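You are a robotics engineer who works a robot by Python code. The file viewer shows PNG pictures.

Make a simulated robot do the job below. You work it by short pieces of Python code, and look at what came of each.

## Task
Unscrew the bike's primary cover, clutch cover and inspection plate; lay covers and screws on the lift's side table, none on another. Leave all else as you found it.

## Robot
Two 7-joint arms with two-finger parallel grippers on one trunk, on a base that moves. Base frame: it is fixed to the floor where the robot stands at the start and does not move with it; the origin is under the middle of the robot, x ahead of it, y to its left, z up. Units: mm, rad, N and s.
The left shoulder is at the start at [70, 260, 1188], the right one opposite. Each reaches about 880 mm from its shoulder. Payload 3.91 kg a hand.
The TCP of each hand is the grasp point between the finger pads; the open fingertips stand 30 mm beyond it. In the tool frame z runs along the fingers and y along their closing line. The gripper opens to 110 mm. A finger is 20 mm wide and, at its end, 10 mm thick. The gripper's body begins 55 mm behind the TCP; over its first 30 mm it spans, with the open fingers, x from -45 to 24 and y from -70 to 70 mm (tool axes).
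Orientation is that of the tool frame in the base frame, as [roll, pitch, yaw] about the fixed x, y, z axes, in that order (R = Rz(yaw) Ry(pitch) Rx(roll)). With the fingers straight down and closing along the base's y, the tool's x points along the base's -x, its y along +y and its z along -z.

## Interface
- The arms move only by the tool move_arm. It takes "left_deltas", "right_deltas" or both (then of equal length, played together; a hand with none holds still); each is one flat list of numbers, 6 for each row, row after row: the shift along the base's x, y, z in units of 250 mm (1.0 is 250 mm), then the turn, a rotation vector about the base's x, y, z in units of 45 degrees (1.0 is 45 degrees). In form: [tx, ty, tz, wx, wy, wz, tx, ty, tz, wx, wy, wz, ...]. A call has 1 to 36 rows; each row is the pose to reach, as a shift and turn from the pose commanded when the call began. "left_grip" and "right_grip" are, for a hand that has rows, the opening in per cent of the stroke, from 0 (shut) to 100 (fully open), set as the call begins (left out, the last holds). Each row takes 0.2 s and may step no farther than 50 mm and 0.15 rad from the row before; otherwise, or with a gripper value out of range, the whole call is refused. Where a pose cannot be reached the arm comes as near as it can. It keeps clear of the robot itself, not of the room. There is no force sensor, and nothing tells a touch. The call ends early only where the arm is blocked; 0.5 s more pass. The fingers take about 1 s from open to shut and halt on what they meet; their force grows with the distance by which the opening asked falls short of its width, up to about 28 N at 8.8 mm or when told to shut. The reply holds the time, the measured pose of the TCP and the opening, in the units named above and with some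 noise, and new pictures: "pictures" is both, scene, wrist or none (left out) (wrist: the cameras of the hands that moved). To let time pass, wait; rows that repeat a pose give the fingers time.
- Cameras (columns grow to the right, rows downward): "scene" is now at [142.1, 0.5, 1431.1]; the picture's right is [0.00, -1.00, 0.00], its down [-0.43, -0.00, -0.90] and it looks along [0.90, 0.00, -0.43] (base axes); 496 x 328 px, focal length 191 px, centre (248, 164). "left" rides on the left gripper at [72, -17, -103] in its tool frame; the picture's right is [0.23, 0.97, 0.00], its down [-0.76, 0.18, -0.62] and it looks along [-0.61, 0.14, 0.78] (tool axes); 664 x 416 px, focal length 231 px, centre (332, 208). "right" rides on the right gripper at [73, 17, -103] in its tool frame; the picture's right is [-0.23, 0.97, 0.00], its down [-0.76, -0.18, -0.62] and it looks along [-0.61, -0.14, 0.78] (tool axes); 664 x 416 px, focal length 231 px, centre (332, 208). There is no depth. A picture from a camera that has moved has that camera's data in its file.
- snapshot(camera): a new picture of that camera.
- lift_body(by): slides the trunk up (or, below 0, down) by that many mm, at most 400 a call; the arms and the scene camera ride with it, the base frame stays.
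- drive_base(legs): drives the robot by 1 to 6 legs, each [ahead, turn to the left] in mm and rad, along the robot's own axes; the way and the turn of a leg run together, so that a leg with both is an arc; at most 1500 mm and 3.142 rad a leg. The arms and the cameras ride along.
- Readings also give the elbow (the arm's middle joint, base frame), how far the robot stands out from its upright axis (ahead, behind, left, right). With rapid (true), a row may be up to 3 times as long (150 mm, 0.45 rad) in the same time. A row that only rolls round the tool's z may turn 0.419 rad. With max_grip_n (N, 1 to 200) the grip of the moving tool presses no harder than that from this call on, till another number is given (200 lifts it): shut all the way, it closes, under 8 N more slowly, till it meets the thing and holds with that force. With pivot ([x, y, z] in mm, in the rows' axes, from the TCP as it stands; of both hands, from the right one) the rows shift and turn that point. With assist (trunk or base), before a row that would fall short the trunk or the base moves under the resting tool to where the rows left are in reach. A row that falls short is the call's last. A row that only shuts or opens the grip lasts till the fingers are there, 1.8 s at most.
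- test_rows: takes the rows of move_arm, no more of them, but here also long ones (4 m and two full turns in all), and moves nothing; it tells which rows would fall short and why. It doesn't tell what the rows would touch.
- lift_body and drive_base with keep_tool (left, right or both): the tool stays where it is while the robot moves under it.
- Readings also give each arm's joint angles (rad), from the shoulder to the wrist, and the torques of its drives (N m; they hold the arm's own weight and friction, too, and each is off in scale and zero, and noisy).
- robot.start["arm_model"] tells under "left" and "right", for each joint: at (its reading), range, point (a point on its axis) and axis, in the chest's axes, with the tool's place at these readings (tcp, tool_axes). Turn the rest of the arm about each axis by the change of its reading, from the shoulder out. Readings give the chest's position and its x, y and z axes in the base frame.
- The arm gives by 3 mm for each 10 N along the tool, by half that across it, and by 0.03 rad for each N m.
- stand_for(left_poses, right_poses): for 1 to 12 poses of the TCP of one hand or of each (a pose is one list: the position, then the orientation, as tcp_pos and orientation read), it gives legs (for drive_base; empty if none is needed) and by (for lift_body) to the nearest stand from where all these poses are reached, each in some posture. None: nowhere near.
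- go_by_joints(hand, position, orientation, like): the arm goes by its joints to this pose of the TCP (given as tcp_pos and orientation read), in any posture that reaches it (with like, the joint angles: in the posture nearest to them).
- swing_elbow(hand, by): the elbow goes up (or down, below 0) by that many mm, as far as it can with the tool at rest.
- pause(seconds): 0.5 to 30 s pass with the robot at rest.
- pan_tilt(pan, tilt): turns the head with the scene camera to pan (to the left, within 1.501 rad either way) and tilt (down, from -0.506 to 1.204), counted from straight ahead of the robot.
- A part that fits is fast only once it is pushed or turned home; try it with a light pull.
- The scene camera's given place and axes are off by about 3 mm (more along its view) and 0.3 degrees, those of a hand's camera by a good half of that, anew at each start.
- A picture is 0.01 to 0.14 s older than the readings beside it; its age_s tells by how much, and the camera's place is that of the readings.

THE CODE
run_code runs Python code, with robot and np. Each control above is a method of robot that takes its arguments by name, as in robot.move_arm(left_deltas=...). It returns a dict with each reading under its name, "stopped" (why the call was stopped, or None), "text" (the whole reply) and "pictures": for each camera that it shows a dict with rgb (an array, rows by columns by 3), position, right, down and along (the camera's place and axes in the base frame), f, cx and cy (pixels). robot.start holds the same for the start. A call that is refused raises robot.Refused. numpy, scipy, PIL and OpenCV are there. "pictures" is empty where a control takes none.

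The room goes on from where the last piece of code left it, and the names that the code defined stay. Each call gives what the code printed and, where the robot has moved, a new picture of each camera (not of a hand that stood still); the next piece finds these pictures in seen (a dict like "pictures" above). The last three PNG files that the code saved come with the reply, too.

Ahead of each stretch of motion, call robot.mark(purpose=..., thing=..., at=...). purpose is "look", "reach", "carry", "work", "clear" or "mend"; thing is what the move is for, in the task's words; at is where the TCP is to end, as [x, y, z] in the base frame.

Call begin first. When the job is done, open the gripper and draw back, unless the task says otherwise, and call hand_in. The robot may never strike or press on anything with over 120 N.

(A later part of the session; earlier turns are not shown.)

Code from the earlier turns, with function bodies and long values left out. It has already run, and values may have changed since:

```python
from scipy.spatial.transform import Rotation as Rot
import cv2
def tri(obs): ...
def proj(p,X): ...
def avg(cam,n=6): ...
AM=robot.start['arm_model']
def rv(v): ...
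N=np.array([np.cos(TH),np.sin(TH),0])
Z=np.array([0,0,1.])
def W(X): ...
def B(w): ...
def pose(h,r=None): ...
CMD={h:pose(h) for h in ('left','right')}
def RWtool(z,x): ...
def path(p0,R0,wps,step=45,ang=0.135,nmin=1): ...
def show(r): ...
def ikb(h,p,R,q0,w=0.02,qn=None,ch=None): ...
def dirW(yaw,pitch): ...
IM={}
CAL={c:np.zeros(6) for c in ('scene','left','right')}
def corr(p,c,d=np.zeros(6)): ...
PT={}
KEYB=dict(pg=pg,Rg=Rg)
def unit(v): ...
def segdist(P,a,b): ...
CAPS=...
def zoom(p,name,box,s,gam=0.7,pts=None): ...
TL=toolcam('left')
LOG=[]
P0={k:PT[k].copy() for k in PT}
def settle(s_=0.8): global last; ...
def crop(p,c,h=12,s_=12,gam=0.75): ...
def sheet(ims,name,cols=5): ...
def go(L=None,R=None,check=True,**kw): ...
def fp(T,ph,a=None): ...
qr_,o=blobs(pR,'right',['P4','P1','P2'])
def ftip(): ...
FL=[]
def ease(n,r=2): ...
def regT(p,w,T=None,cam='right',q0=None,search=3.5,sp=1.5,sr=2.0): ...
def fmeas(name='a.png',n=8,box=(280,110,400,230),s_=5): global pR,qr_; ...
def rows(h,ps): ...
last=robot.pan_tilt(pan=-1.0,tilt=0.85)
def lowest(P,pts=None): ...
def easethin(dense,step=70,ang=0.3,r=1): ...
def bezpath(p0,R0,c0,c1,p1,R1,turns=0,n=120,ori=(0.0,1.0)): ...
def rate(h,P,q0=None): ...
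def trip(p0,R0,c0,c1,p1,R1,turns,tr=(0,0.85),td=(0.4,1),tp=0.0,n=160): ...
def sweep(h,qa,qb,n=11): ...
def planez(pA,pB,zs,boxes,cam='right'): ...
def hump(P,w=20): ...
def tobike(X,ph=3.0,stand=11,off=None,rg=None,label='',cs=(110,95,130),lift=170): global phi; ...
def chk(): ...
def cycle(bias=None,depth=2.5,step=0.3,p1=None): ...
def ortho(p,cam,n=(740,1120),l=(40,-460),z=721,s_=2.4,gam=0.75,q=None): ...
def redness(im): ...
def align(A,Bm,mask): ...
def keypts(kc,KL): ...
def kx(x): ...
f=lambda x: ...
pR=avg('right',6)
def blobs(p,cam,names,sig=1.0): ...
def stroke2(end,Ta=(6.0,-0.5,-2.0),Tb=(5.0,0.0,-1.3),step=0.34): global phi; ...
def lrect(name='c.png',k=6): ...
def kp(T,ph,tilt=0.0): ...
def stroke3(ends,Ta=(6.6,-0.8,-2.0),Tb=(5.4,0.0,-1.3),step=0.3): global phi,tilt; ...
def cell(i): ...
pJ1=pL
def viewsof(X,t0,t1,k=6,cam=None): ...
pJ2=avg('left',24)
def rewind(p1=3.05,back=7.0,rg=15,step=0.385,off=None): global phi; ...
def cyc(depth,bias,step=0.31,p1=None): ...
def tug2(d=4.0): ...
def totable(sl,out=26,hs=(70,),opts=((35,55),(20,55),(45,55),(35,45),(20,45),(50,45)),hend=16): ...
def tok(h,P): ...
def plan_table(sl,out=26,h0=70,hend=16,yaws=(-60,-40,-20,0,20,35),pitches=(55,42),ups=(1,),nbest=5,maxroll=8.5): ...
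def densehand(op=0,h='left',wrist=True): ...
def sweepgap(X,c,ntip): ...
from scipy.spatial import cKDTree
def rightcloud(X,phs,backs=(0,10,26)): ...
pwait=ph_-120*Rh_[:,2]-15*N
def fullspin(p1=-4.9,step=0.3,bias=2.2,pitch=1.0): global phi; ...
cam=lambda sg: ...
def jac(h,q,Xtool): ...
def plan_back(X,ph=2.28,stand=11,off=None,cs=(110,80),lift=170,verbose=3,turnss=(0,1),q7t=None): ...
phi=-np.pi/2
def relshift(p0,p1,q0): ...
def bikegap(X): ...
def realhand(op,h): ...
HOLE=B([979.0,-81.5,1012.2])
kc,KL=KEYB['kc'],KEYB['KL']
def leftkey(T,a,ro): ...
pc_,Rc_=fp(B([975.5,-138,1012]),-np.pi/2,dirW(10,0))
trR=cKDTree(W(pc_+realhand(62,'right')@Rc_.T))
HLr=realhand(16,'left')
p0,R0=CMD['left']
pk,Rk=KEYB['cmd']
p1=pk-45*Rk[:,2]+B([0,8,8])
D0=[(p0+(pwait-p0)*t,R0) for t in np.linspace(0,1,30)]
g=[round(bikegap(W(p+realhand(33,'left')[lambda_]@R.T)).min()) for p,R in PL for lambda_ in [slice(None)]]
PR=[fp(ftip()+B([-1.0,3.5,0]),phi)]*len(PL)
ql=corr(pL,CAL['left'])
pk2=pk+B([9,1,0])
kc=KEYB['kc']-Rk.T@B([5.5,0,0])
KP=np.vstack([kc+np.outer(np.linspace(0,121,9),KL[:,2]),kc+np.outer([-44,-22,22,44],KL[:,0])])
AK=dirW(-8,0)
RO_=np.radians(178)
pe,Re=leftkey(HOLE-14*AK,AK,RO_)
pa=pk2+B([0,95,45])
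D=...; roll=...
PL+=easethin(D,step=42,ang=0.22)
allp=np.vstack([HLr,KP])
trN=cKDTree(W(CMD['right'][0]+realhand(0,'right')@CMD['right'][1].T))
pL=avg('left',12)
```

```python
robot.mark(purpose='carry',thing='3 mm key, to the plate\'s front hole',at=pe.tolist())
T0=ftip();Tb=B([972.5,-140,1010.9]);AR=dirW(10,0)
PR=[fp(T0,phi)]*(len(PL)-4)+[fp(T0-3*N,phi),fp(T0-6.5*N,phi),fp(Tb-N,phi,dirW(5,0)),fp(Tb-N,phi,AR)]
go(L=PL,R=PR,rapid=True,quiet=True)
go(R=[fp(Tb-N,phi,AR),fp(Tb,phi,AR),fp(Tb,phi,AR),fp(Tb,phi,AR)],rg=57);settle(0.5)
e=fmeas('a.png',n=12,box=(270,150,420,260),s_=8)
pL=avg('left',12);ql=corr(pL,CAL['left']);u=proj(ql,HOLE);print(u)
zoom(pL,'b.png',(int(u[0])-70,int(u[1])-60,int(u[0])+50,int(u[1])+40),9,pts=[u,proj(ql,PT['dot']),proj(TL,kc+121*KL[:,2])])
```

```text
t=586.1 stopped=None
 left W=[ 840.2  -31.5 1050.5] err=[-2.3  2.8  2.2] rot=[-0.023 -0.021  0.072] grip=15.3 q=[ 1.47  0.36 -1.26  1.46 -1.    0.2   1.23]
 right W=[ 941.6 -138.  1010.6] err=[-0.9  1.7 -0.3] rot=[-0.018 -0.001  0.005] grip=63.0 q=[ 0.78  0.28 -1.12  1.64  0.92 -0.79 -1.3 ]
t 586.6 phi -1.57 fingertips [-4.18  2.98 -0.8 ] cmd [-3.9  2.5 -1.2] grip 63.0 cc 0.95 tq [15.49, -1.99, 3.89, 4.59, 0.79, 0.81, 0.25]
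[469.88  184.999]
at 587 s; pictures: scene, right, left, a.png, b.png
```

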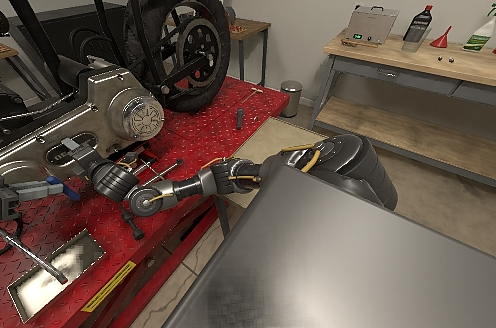

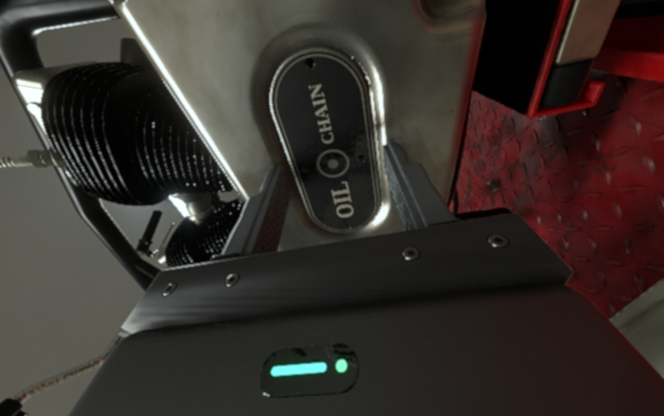

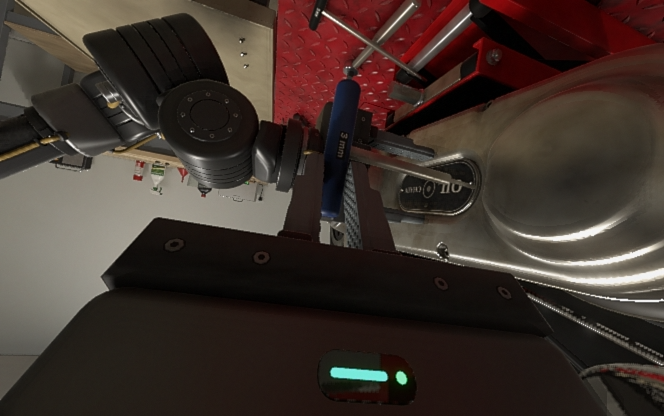

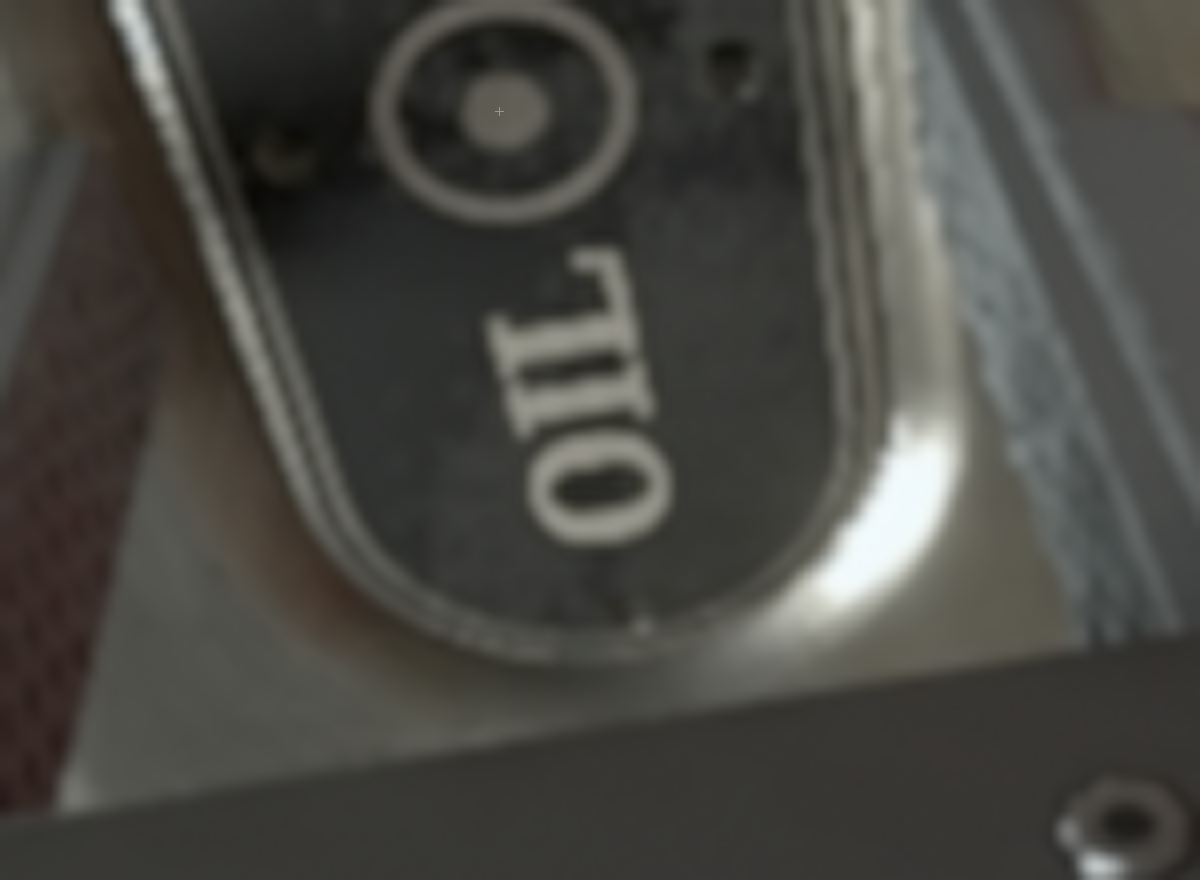

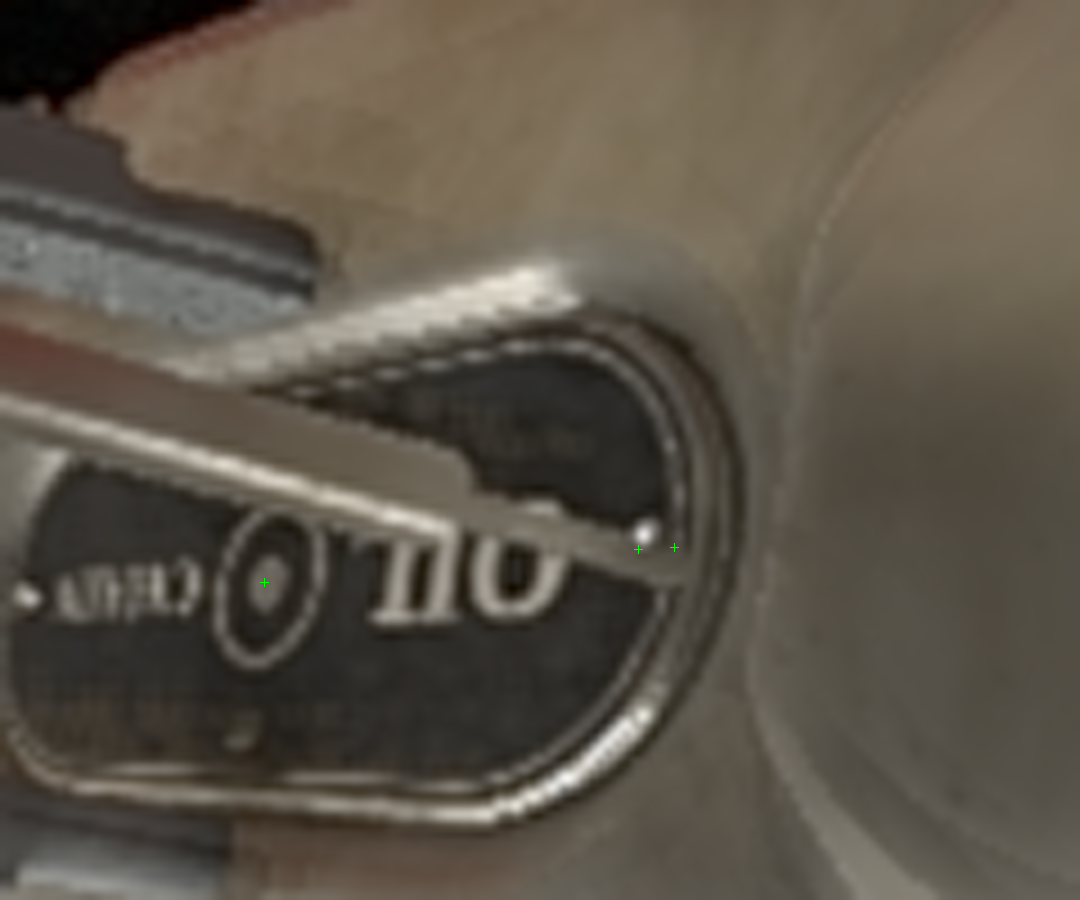

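```python
print(last['left_joint torques'],last['right_joint torques']);print(last['text'][-600:])
pl_,Rl_=pose('left');pr_,Rr_=pose('right');trN=cKDTree(W(pr_+realhand(63,'right')@Rr_.T))
for nm,pts in (('hand',HLr),('key',KP)):
    X=W(pl_+pts@Rl_.T);d,i=trN.query(X);j=d.argmin();print(nm,d.min().round(1),pts[j].round(),realhand(63,'right')[i[j]],'bike',bikegap(X).min().round(1),pts[bikegap(X).argmin()].round())
print(W(pl_+Rl_@(kc+121*KL[:,2])-HOLE),W(last['left_elbow']),W(last['right_elbow']))
pS=avg('scene',12);zoom(pS,'a.png',(0,110,170,260),7)
print(robot.test_rows(left_deltas=[0]*6)['text'])
```

```text
[27.96, 0.14, 12.8, -3.86, 4.2, -1.0, -0.84] [15.49, -1.99, 3.89, 4.59, 0.79, 0.81, 0.25]
eft_elbow: [592.6, 465.2, 1161.3]
right_tcp_pos: [951.0, 35.9, 1010.6]
right_orientation: [-1.57, -0.018, -1.391]
right_gripper_width: 63.0
right_joint angles: [0.775, 0.276, -1.115, 1.642, 0.925, -0.792, -1.3]
right_joint torques: [15.49, -1.99, 3.89, 4.59, 0.79, 0.81, 0.25]
right_elbow: [632.5, -241.5, 933.8]
trunk travel left (down, up): [-698.0, 242.0]
robot x, y, heading: [236.7, 22.6, 0.193]
stands out: [735.0, 284.0, 445.0, 409.0]
chest position: [232.2, 23.2, 1190.8]
chest axes: [[0.9816, 0.1911, 0.0033], [-0.1911, 0.9816, -0.0012], [-0.0035, 0.0005, 1.0]]
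head pan, tilt: [-1.0, 0.852]
hand 33.2 [-10.  -8.  30.] [-45. -22. -95.] bike 59.2 [ 24.  60. -70.]
key 33.2 [ 5. 47. 49.] [-45.   0. -57.] bike 9.1 [ -5. 121.  59.]
[-12.123  15.438   5.729] [ 667.453  349.417 1161.3  ] [ 577.899 -352.72   933.8  ]
every row is in reach
at 587 s; pictures: scene, a.png
```

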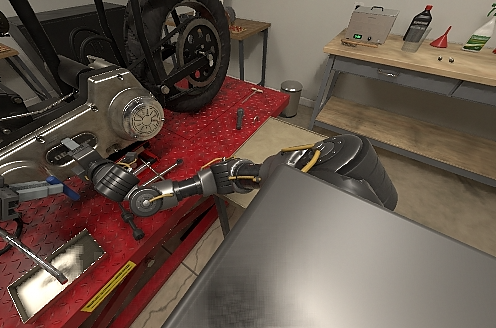

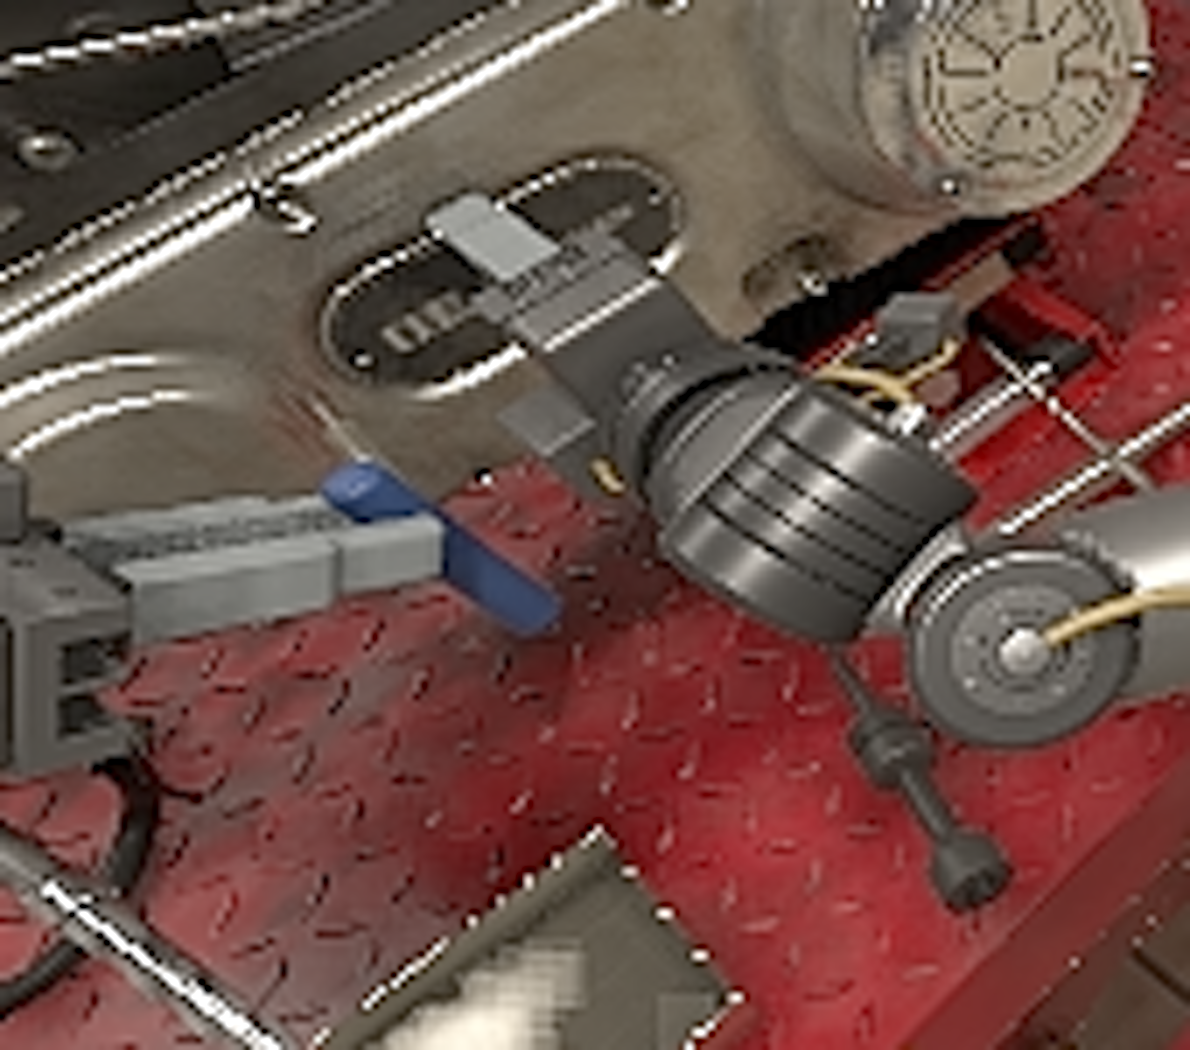

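```python
robot.mark(purpose='mend',thing='3 mm key',at=CMD['left'][0].tolist())
pc,Rc=CMD['left'];pm,Rm=pose('left')
mid=(pc+(pm-pc)*0.8-3*N,rv(Rot.from_matrix(Rm@Rc.T).as_rotvec()*0.8)@Rc)
go(L=[mid,(mid[0]-8*N,mid[1]),(mid[0]-16*N,mid[1])]);settle(0.5);show(last);print(last['left_joint torques'])
pL=avg('left',12);zoom(pL,'a.png',(300,55,520,235),5,gam=0.6,pts=[proj(TL,x) for x in keypts(kc,KL)])
```

```text
t=588.4 stopped=None
 left W=[ 822.3  -30.6 1049.9] err=[ 0.6  1.5 -0.2] rot=[ 0.003 -0.     0.   ] grip=15.3 q=[ 1.46  0.39 -1.24  1.55 -1.01  0.17  1.28]
 right W=[ 945.2 -140.6 1007.9] err=[ 2.7 -0.9 -3. ] rot=[-0.016  0.004  0.003] grip=63.0 q=[ 0.78  0.28 -1.11  1.64  0.92 -0.79 -1.3 ]
t=588.9 stopped=None
 left W=[ 822.3  -30.6 1049.9] err=[ 0.6  1.5 -0.2] rot=[ 0.002  0.001 -0.   ] grip=15.3 q=[ 1.46  0.39 -1.24  1.55 -1.01  0.17  1.28]
 right W=[ 945.2 -140.7 1007.9] err=[ 2.7 -1.  -3. ] rot=[-0.016  0.004  0.003] grip=63.0 q=[ 0.78  0.28 -1.11  1.64  0.92 -0.79 -1.3 ]
[23.66, 0.01, 10.11, 0.3, 1.68, 0.27, 0.03]
at 589 s; pictures: scene, right, left, a.png
```

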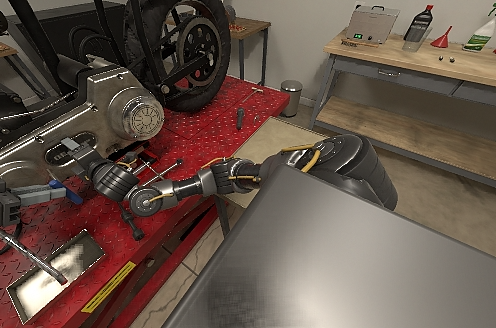

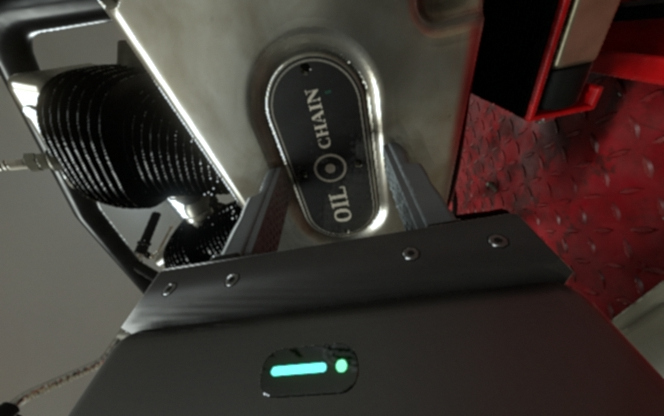

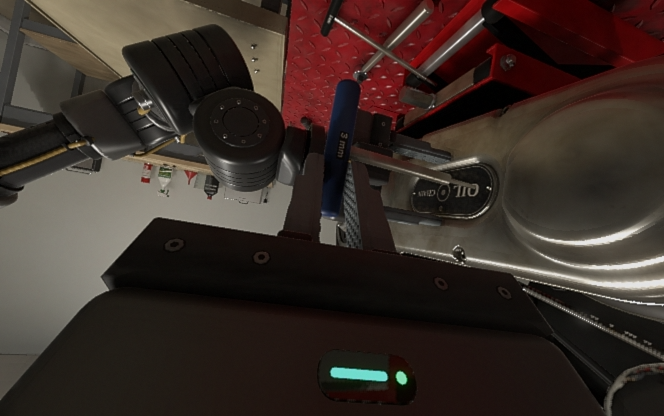

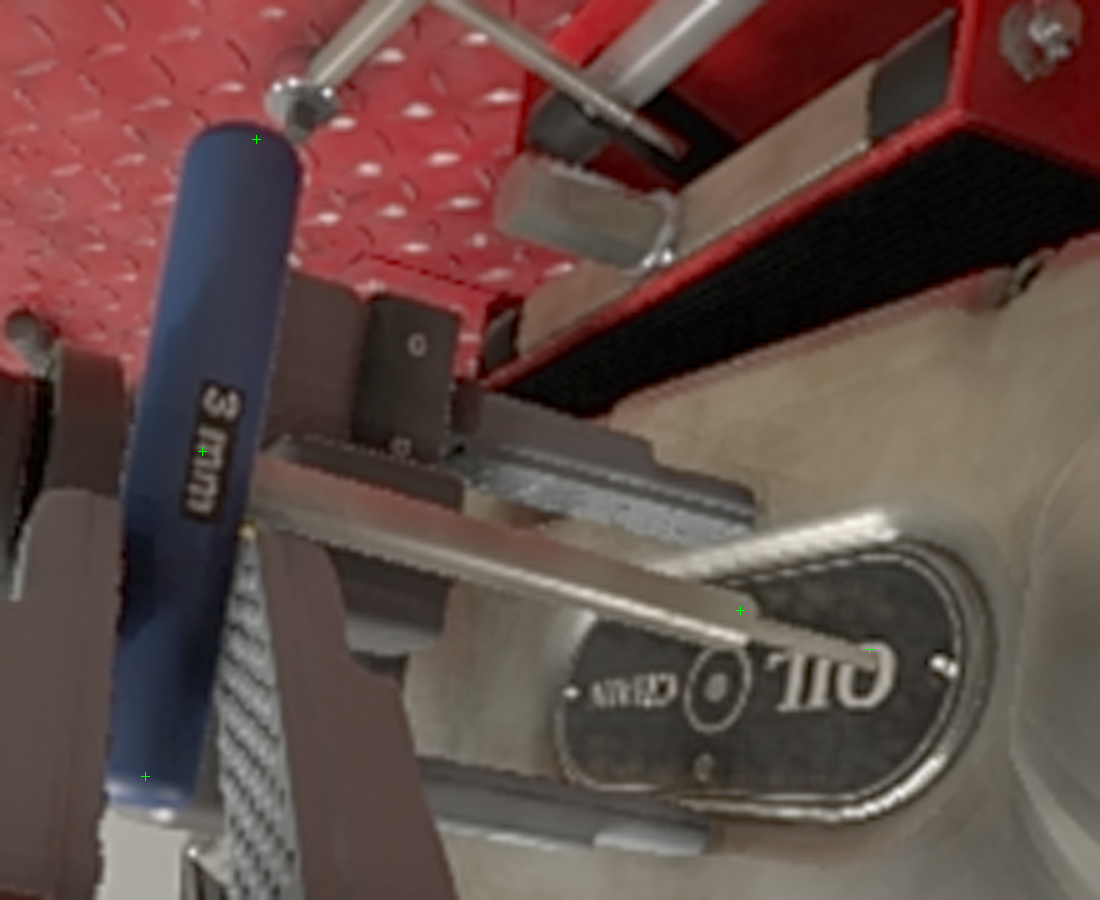

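```python
dt=np.array([27.96,0.14,12.8,-3.86,4.2,-1.0,-0.84])-np.array([23.66,0.01,10.11,0.3,1.68,0.27,0.03]);qq=[1.47,0.36,-1.26,1.46,-1.0,0.2,1.23]
tipK=kc+121*KL[:,2]
for nm,x in (('tip',tipK),('bar end',kc+44*KL[:,0]),('body+y',[0,60,-70]),('camera',[84,-17,-100]),('wrist',[0,45,-200])):
    J=jac('left',qq,np.array(x,float));f_,*_=np.linalg.lstsq(J,dt,rcond=None);print(nm,W(f_).round(1),(J@f_-dt).round(2))
pS2=avg('scene',12);qa=corr(pS2,CAL['scene']);pl_,Rl_=pose('left')
zoom(pS2,'a.png',(0,140,90,215),14,pts=[proj(qa,pl_+Rl_@x) for x in keypts(kc,KL)]+[proj(qa,HOLE)])
```

```text
tip [14.2 -5.7  1.9] [-0.54  0.31  0.22  0.85  0.68 -0.92  0.21]
bar end [11.7 -4.9  2.1] [-0.56  0.55  0.36  1.14  0.68 -0.94  0.37]
body+y [19.6 -6.5  3.8] [-0.17  0.05  0.17  0.17  0.23 -0.28  0.38]
camera [20.9 -5.1  2.5] [-0.01  0.18 -0.07  0.57  0.28 -0.2  -0.72]
wrist [25.6 -4.8  7.5] [ 0.33 -0.02 -0.14 -0.05 -1.22  1.52  0.4 ]
at 589 s; pictures: a.png
```

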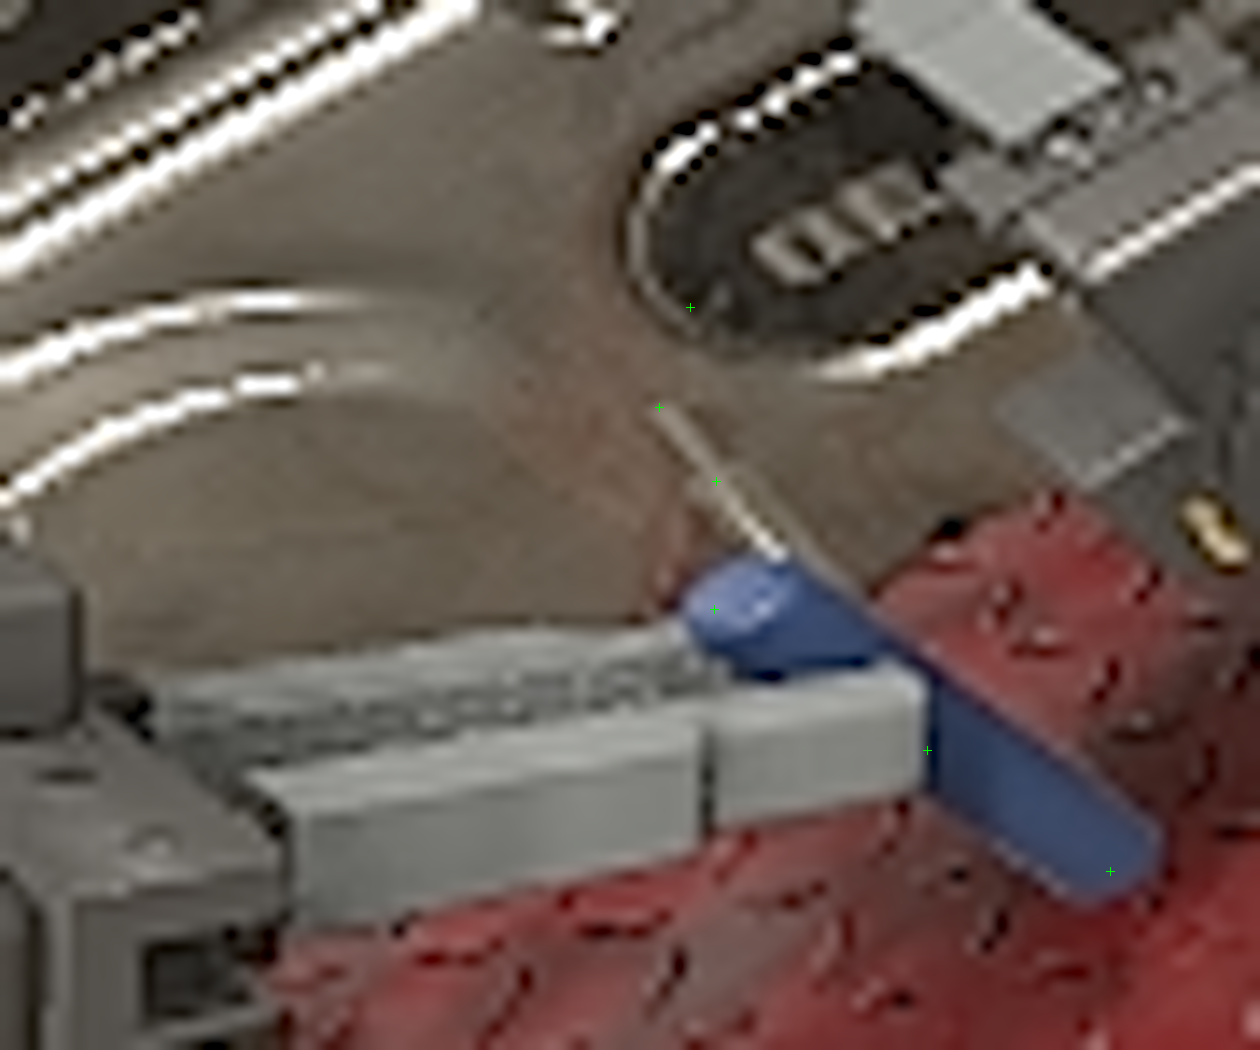

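```python
pics=[]
for L_ in LOG:
    for c in L_['V']: pics.append((L_['t'],c,L_['V'][c]))
for f_ in FL: pics.append((f_['t'],'right',f_['p']))
pics+=[(418,'left',pJ1),(421,'left',pJ2)]
X=B([940,80,1052]);vs=viewsof(X,0,999);ims=[];VS=[]
for t,c,p,u,cp in vs[:18]:
    im=crop(p,u,64,2,gam=0.55);qq_=corr(p,CAL[c])
    for n_ in (900,925,950,975,1000,1040):
        v=(proj(qq_,B([n_,80,1052]))-u+64)*2;cv2.drawMarker(im,(int(v[0]),int(v[1])),(0,255,0) if n_>900 else (255,0,255),cv2.MARKER_CROSS,7,1)
    cv2.putText(im,'%d: %d %s'%(len(VS),t,c[0]),(3,18),0,0.6,(0,255,0),2);ims.append(im);VS.append((qq_,u));print(len(VS)-1,t,c,cp,np.round(u))
sheet(ims,'a.png',6)
```

```text
0 61.8 right [ 750.  -91. 1093.] [142. 100.]
1 71.2 right [ 745. -140. 1059.] [212. 201.]
2 98.2 right [ 743.  -59. 1091.] [117.   8.]
3 148.7 right [ 743. -172. 1060.] [76. 69.]
4 163.3 right [ 744. -172. 1098.] [106. 115.]
5 182.5 right [ 742. -233. 1079.] [43. 98.]
6 261.3 right [ 843.  -99. 1085.] [ 27. 210.]
at 589 s; pictures: a.png
```

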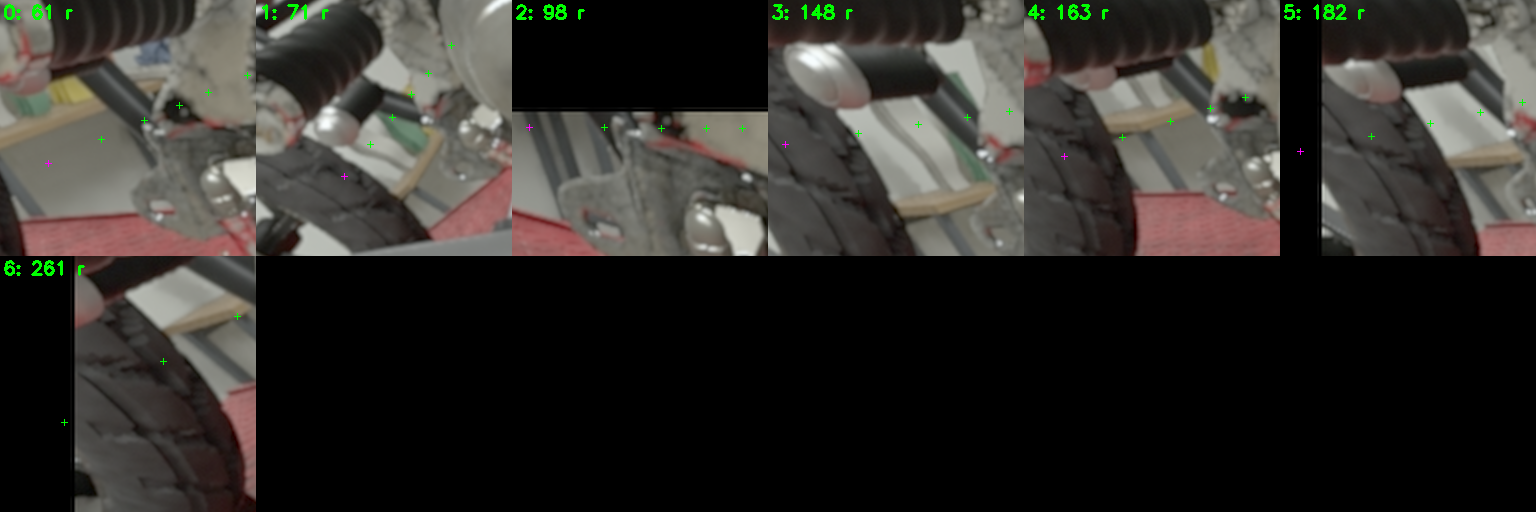

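```python
X=B([920,80,1100]);ims=[];VS=[]
cand=[(t,c,p) for t,c,p in pics if c=='right' and t in (61.8,71.2,163.3,182.5,158.3,175.8,396.4,414.4,210.4)]
seen_t=set()
for t,c,p in cand:
    if t in seen_t: continue
    seen_t.add(t);qq_=corr(p,CAL[c]);u=np.round(proj(qq_,X));
    im=crop(p,u,80,2,gam=0.5);cv2.putText(im,'%d: %d'%(len(VS),t),(3,18),0,0.6,(0,255,0),2);ims.append(im);VS.append((qq_,u));print(len(VS)-1,t,W(qq_['position']).round(),u)
for k in ('s0','s1'):
    qq_=cp_(k) if False else corr(IM[k][1],CAL['scene']);u=np.round(proj(qq_,X));im=crop(IM[k][1],u,40,4,gam=0.5);cv2.putText(im,'%d: %s'%(len(VS),k),(3,18),0,0.6,(0,255,0),2);ims.append(im);VS.append((qq_,u));print(len(VS)-1,k,W(qq_['position']).round(),u)
sheet(ims,'a.png',4)
```

```text
0 61.8 [ 750.  -91. 1093.] [72. 27.]
1 71.2 [ 745. -140. 1059.] [158. 183.]
2 158.3 [ 751. -195. 1052.] [ 98. 203.]
3 163.3 [ 744. -172. 1098.] [41. 59.]
4 182.5 [ 742. -233. 1079.] [-39.  38.]
5 414.4 [ 750. -166. 1068.] [-1. 77.]
6 s0 [ 139.  -25. 1433.] [192. 159.]
7 s1 [ 375.  -19. 1434.] [220. 184.]
at 589 s; pictures: a.png
```

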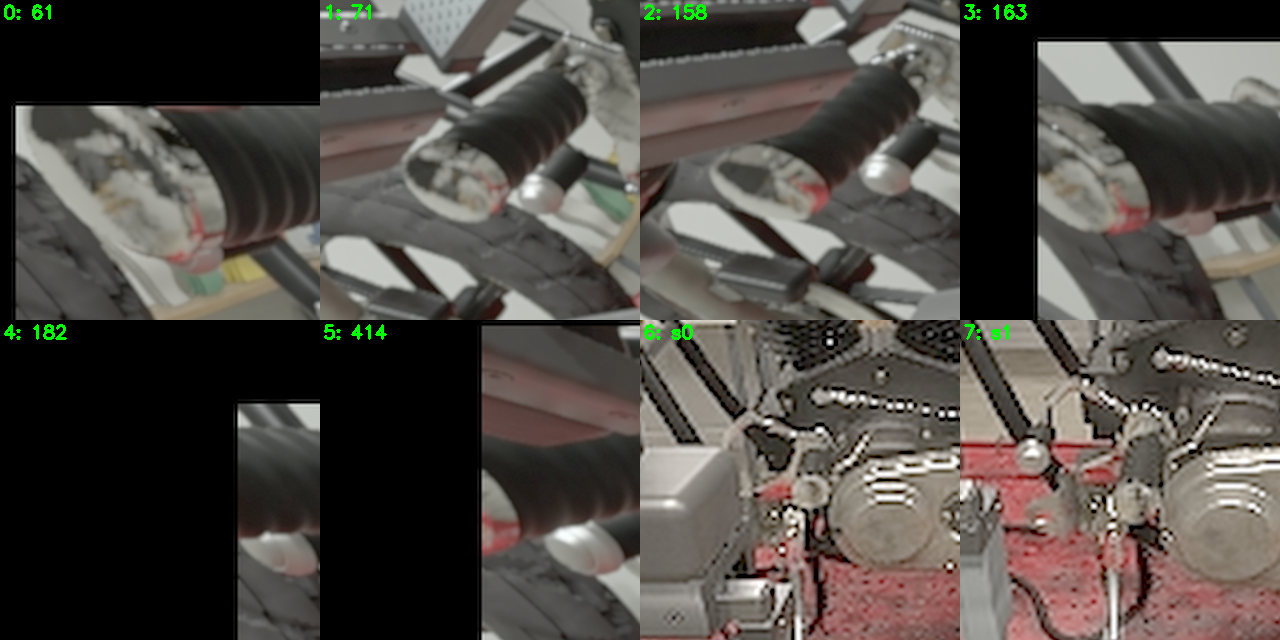

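```python
def cl(i,x,y):
    q_,u=VS[i];h,s_=(80,2) if i<6 else (40,4);return (q_,u[0]-h+(x%320)/s_,u[1]-h+(y%320)/s_)
X1,r1=tri([cl(0,112,185),cl(1,447,187),cl(2,765,187),cl(6,810,491),cl(7,1137,502)]);print('peg end',W(X1).round(),r1)
X2,r2=tri([cl(1,556,98),cl(2,890,92),cl(7,1143,440)]);print('peg root',W(X2).round(),r2)
X3,r3=tri([cl(1,538,196),cl(2,884,176),cl(5,580,550),cl(7,1032,456)]);print('shifter end',W(X3).round(),r3)
```

```text
peg end [ 891.   66. 1097.] [array([-0.2, -5.4]), array([ 1.8, -1.7]), array([-1.5,  1.5]), array([0.2, 0.4]), array([-0.6,  0.2])]
peg root [ 983.   73. 1100.] [array([ 0.2, -1.2]), array([-1.1, -3.1]), array([-0.8,  1.1])]
shifter end [1000.  179. 1076.] [array([ 0.2, -0.2]), array([-0.2, -0.4]), array([-0.2, -0.7]), array([-0.2,  0.4])]
at 589 s; pictures: none, as the robot has not moved
```

```python
CAPS[4]=((905,66,1097),(1010,75,1100),25);CAPS[5]=((1005,179,1076),(1080,179,1076),18)
kc=kc+np.array([-1.0,0.5,0]);KP=np.vstack([kc+np.outer(np.linspace(0,90,7),KL[:,2]),kc+np.outer([-44,-22,22,44],KL[:,0])])
pl_,Rl_=pose('left');print('now',bikegap(W(pl_+HLr@Rl_.T)).min())
trR=cKDTree(W(CMD['right'][0]+realhand(62,'right')@CMD['right'][1].T))
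for ro in range(105,240,10):
    o=[]
    for yaw in (-3,-16):
        p,R=leftkey(HOLE+4*N,dirW(yaw,0),np.radians(ro));X=W(p+HLr@R.T);K_=W(p+KP@R.T)
        q,e_,er=ikb('left',p,R,last['left_joint angles'],w=0.01)
        o.append((round(bikegap(X).min()),round(trR.query(np.vstack([X,K_]))[0].min()),q.round(2).tolist() if e_<1 else None))
    print(ro,W(R[:,2]).round(2),o)
```

```text
now 7.862966087072536
105 [-0.1  -0.84  0.53] [(33, 6, [0.78, 0.18, -0.8, 1.06, -0.42, 0.97, 0.91]), (13, 13, [0.98, 0.16, -1.02, 0.71, -0.43, 1.38, 1.02])]
115 [-0.12 -0.92  0.38] [(42, 3, [0.84, 0.27, -0.86, 1.18, -0.44, 0.81, 0.95]), (15, 12, [1.05, 0.23, -1.09, 0.82, -0.5, 1.25, 0.99])]
125 [-0.14 -0.97  0.21] [(42, 8, [0.91, 0.34, -0.93, 1.27, -0.49, 0.67, 1.0]), (15, 14, [1.12, 0.29, -1.15, 0.92, -0.58, 1.12, 0.96])]
135 [-0.14 -0.99  0.04] [(23, 9, [1.01, 0.38, -1.0, 1.34, -0.55, 0.54, 1.04]), (13, 20, [1.2, 0.33, -1.21, 0.99, -0.66, 1.0, 0.94])]
145 [-0.14 -0.98 -0.13] [(9, 10, [1.11, 0.41, -1.06, 1.39, -0.64, 0.43, 1.09]), (-7, 26, [1.29, 0.35, -1.26, 1.05, -0.74, 0.89, 0.93])]
155 [-0.13 -0.94 -0.3 ] [(-14, 12, [1.23, 0.4, -1.13, 1.41, -0.74, 0.34, 1.13]), (-17, 33, [1.38, 0.35, -1.31, 1.09, -0.83, 0.78, 0.93])]
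165 [-0.11 -0.88 -0.46] [(-17, 15, [1.35, 0.37, -1.19, 1.4, -0.86, 0.27, 1.18]), (-13, 39, [1.47, 0.32, -1.36, 1.11, -0.93, 0.67, 0.93])]
175 [-0.09 -0.79 -0.6 ] [(-20, 16, [1.46, 0.32, -1.26, 1.37, -0.98, 0.22, 1.22]), (-15, 39, [1.56, 0.28, -1.42, 1.12, -1.02, 0.58, 0.94])]
185 [-0.06 -0.68 -0.73] [(2, 12, [1.57, 0.24, -1.33, 1.31, -1.09, 0.19, 1.25]), (-11, 39, [1.65, 0.22, -1.47, 1.11, -1.11, 0.51, 0.95])]
195 [-0.02 -0.55 -0.84] [(29, 9, [1.67, 0.14, -1.41, 1.22, -1.2, 0.19, 1.26]), (11, 36, [1.72, 0.14, -1.54, 1.07, -1.2, 0.45, 0.95])]
205 [ 0.02 -0.4  -0.92] [(47, 6, [1.76, 0.01, -1.51, 1.09, -1.3, 0.21, 1.24]), (14, 33, [1.79, 0.04, -1.61, 1.02, -1.28, 0.41, 0.95])]
215 [ 0.07 -0.24 -0.97] [(59, 4, [1.84, -0.14, -1.65, 0.91, -1.38, 0.28, 1.19]), (25, 28, [1.86, -0.08, -1.71, 0.94, -1.35, 0.39, 0.94])]
225 [ 0.12 -0.08 -0.99] [(68, 6, [1.93, -0.34, -1.97, 0.73, -1.37, 0.52, 1.16]), (44, 21, [1.91, -0.22, -1.85, 0.84, -1.4, 0.42, 0.92])]
235 [ 0.16  0.09 -0.98] [(69, 6, None), (67, 15, [1.97, -0.38, -2.11, 0.75, -1.37, 0.57, 0.94])]
at 589 s; pictures: none, as the robot has not moved
```

```python
RO_=np.radians(206);AK=dirW(-8,0)
pe,Re=leftkey(HOLE-10*AK,AK,RO_);p0,R0=CMD['left'];t0_=p0+R0@(kc+121*KL[:,2]);t1_=HOLE-10*AK;w_=Rot.from_matrix(Re@R0.T).as_rotvec()
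PL=[]
for t in ease(7,2):
    R=rv(w_*min(1,t*1.25))@R0;T=t0_+(t1_-t0_)*t-N*(t1_-t0_)@N*N*0 if False else t0_+(t1_-t0_)*t-N*((t1_-t0_)@N)*(t-t**3)
    PL.append((T-R@(kc+121*KL[:,2]),R))
print([round(bikegap(W(p+HLr@R.T)).min()) for p,R in PL])
robot.mark(purpose='reach',thing='front hole of the inspection plate, with the key',at=pe.tolist())
go(L=PL,R=[CMD['right']]);settle(0.5);print(last['left_joint torques'])
e=fmeas('a.png',n=12,box=(300,190,400,260),s_=11)
pL=avg('left',12);ql=corr(pL,CAL['left']);u=proj(ql,HOLE);print(u)
zoom(pL,'b.png',(int(u[0])-70,int(u[1])-50,int(u[0])+30,int(u[1])+40),11,pts=[u,proj(ql,PT['dot']),proj(TL,kc+121*KL[:,2])])
```

```text
[8, 11, 22, 34, 48, 48, 47]
t=591.5 stopped=None
 left W=[ 843.1  -53.7 1055.7] err=[0.  0.7 0.3] rot=[-0.006  0.    -0.005] grip=15.3 q=[ 1.83  0.06 -1.65  1.2  -1.2   0.34  1.25]
 right W=[ 941.7 -138.8 1011.2] err=[-0.8  0.9  0.3] rot=[-0.016  0.004  0.005] grip=63.0 q=[ 0.78  0.27 -1.11  1.66  0.94 -0.81 -1.32]
[24.13, 1.57, 8.46, -2.51, 0.84, 0.04, 0.03]
t 592.0 phi -1.57 fingertips [-3.95  3.19 -0.25] cmd [-3.9  2.5 -1.2] grip 63.0 cc 0.95 tq [15.76, -2.06, 3.93, 4.56, 0.79, 0.81, 0.24]
[478.044 190.29 ]
at 592 s; pictures: scene, right, left, a.png, b.png
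```

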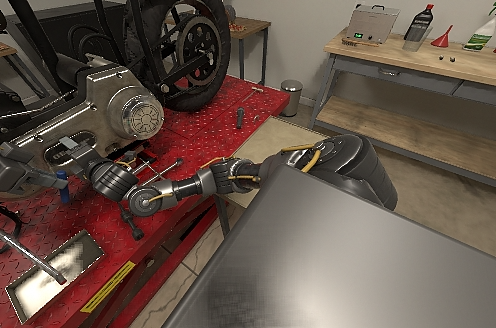

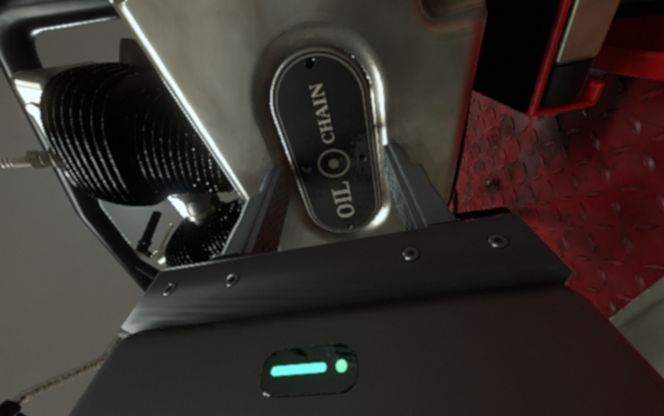

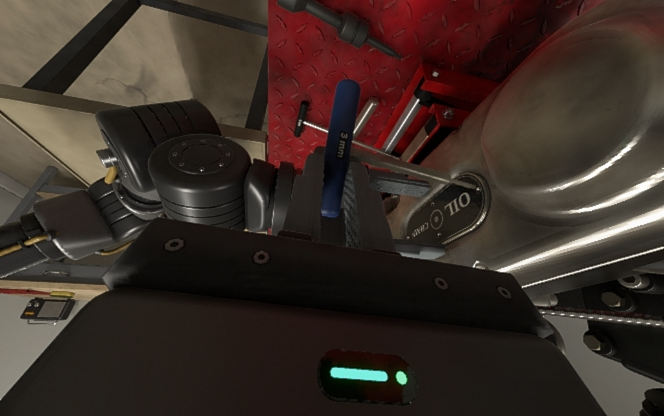

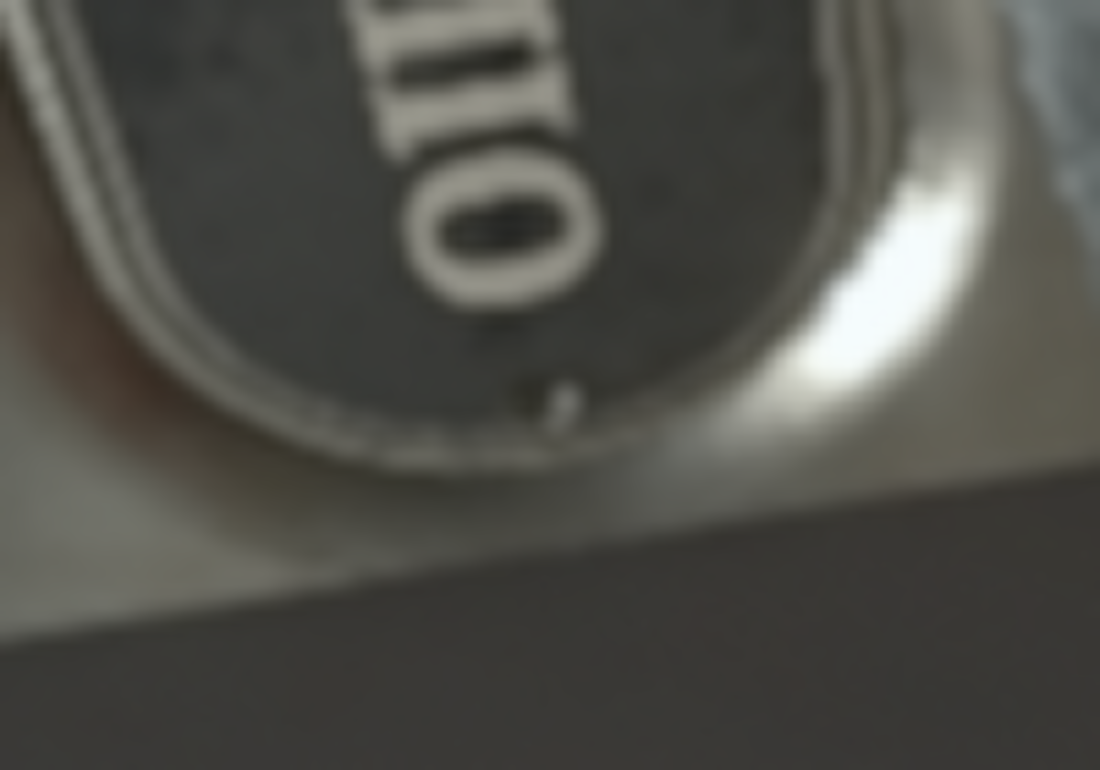

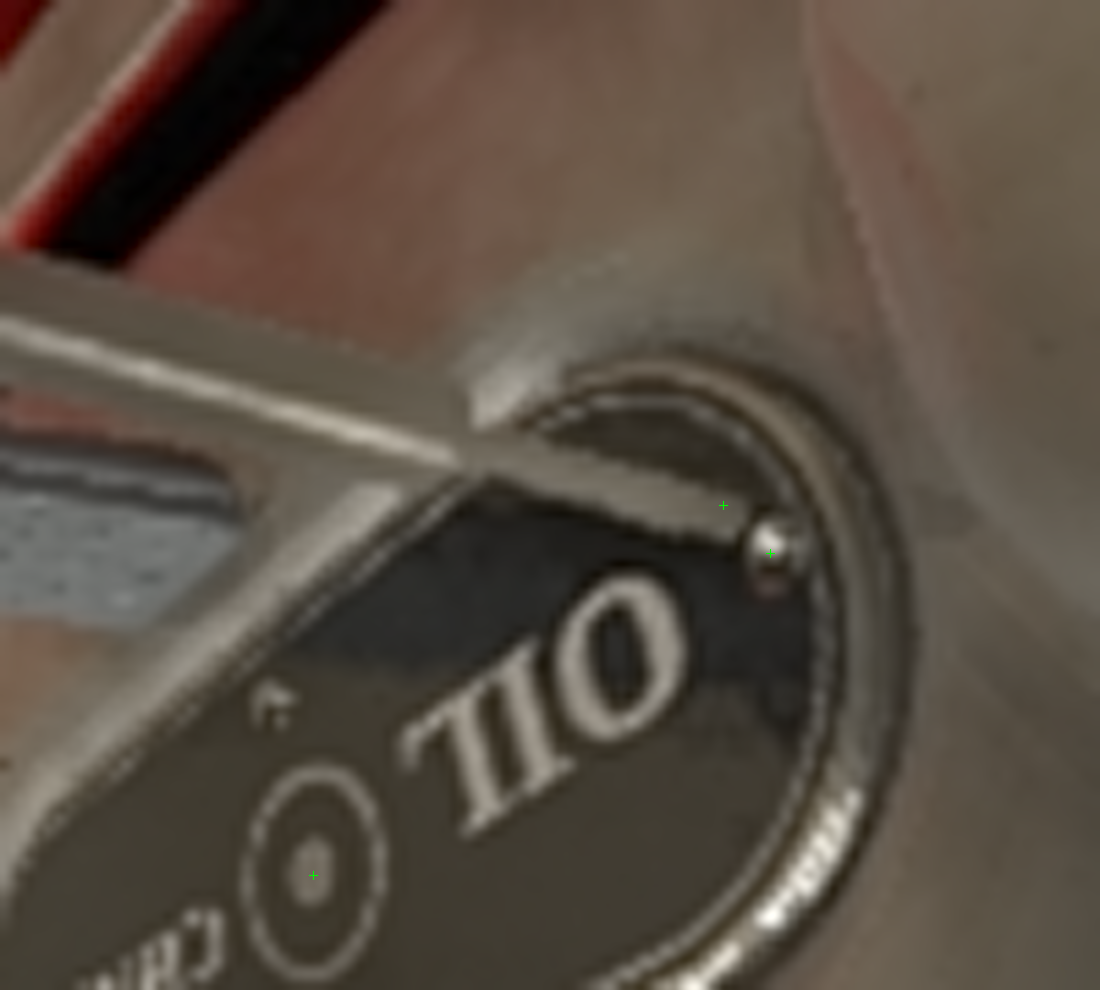

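```python
def lmove(ds,**kw):
    p,R=CMD['left'];go(L=[(p+d,R) for d in ds],quiet=True,**kw)
rayL=unit(HOLE-ql['position']);cr=unit(np.cross(AK,rayL));cr*=np.sign(cr@ql['down']);ul=np.cross(cr,AK);ul*=np.sign(ul@(-rayL));print(W(cr),W(ul),np.degrees(np.arccos(rayL@AK)),np.linalg.norm(HOLE-ql['position']))
lmove([1.6*cr+3*AK,1.6*cr+6*AK]);settle(0.5)
def look2(s_=14):
    global pL,ql,pR,qr_
    pR=avg('right',16);qr_,cc=regT(pR,63);pL=avg('left',16);ql=corr(pL,CAL['left']);u=proj(ql,HOLE);v=proj(qr_,HOLE)
    ims=[]
    for p_,c in ((pL,u),(pR,v)):
        im=crop(p_,c,20,s_,gam=0.6);cv2.drawMarker(im,(20*s_,20*s_),(0,255,0),cv2.MARKER_CROSS,7,1);ims.append(im)
    sheet(ims,'b.png',2);print('centres',u.round(2),v.round(2),'left tq',last['left_joint torques'],'err',W(pose('left')[0]-CMD['left'][0]).round(1));return u,v
u,v=look2()
```

```text
[-0.261 -0.78   0.568] [0.18  0.539 0.823] 34.68581186735542 234.18292504943625
centres [475.63 186.78] [348.64 227.7 ] left tq [24.28, 1.91, 8.26, -2.7, 0.8, 0.09, 0.03] err [ 0.9  0.8 -2.4]
at 593 s; pictures: scene, left, b.png
```

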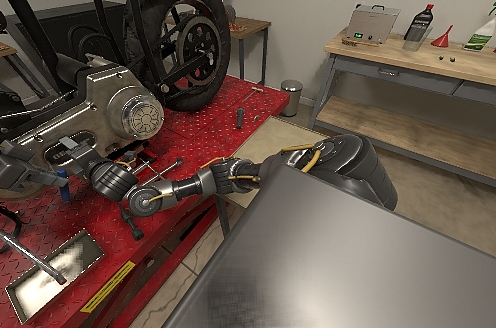

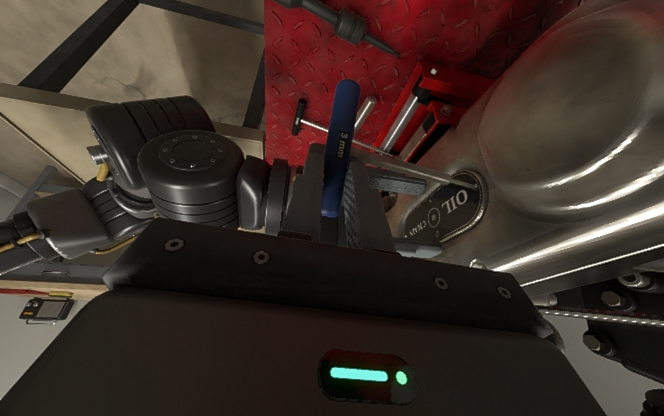

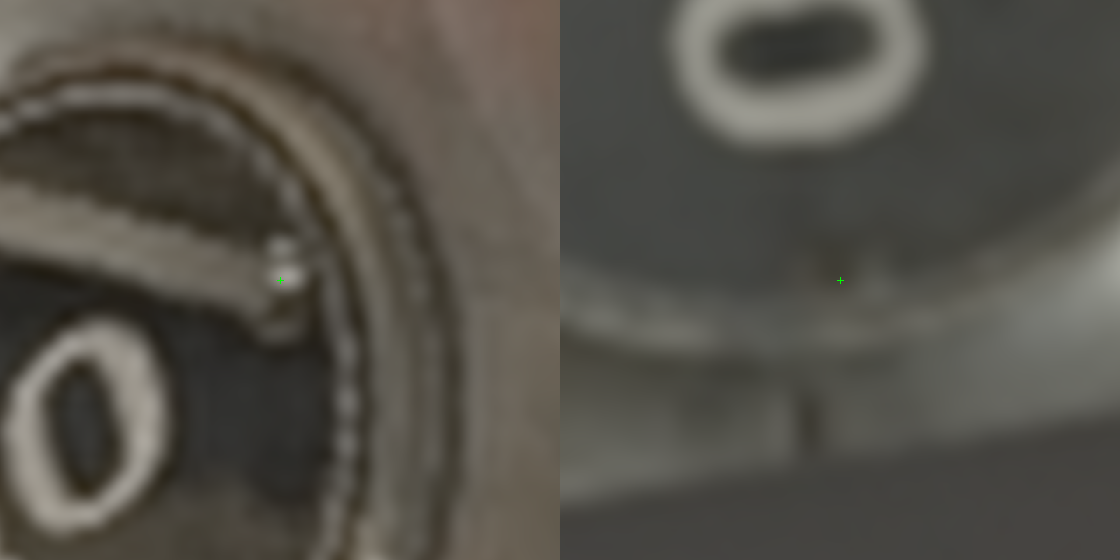

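```python
def rel2(dl,dr,s_=14):
    X,res=tri([(ql,*(proj(ql,HOLE)+np.array(dl)/s_)),(qr_,*(proj(qr_,HOLE)+np.array(dr)/s_))]);print(W(X-HOLE).round(2),res);return X-HOLE
d=rel2((-31,-5),(-30,105))
zoom(pR,'a.png',(328,215,368,245),28,gam=0.5)
```

```text
[-5.46  2.79  2.48] [array([0. , 0.1]), array([0.1, 0. ])]
at 593 s; pictures: a.png
```

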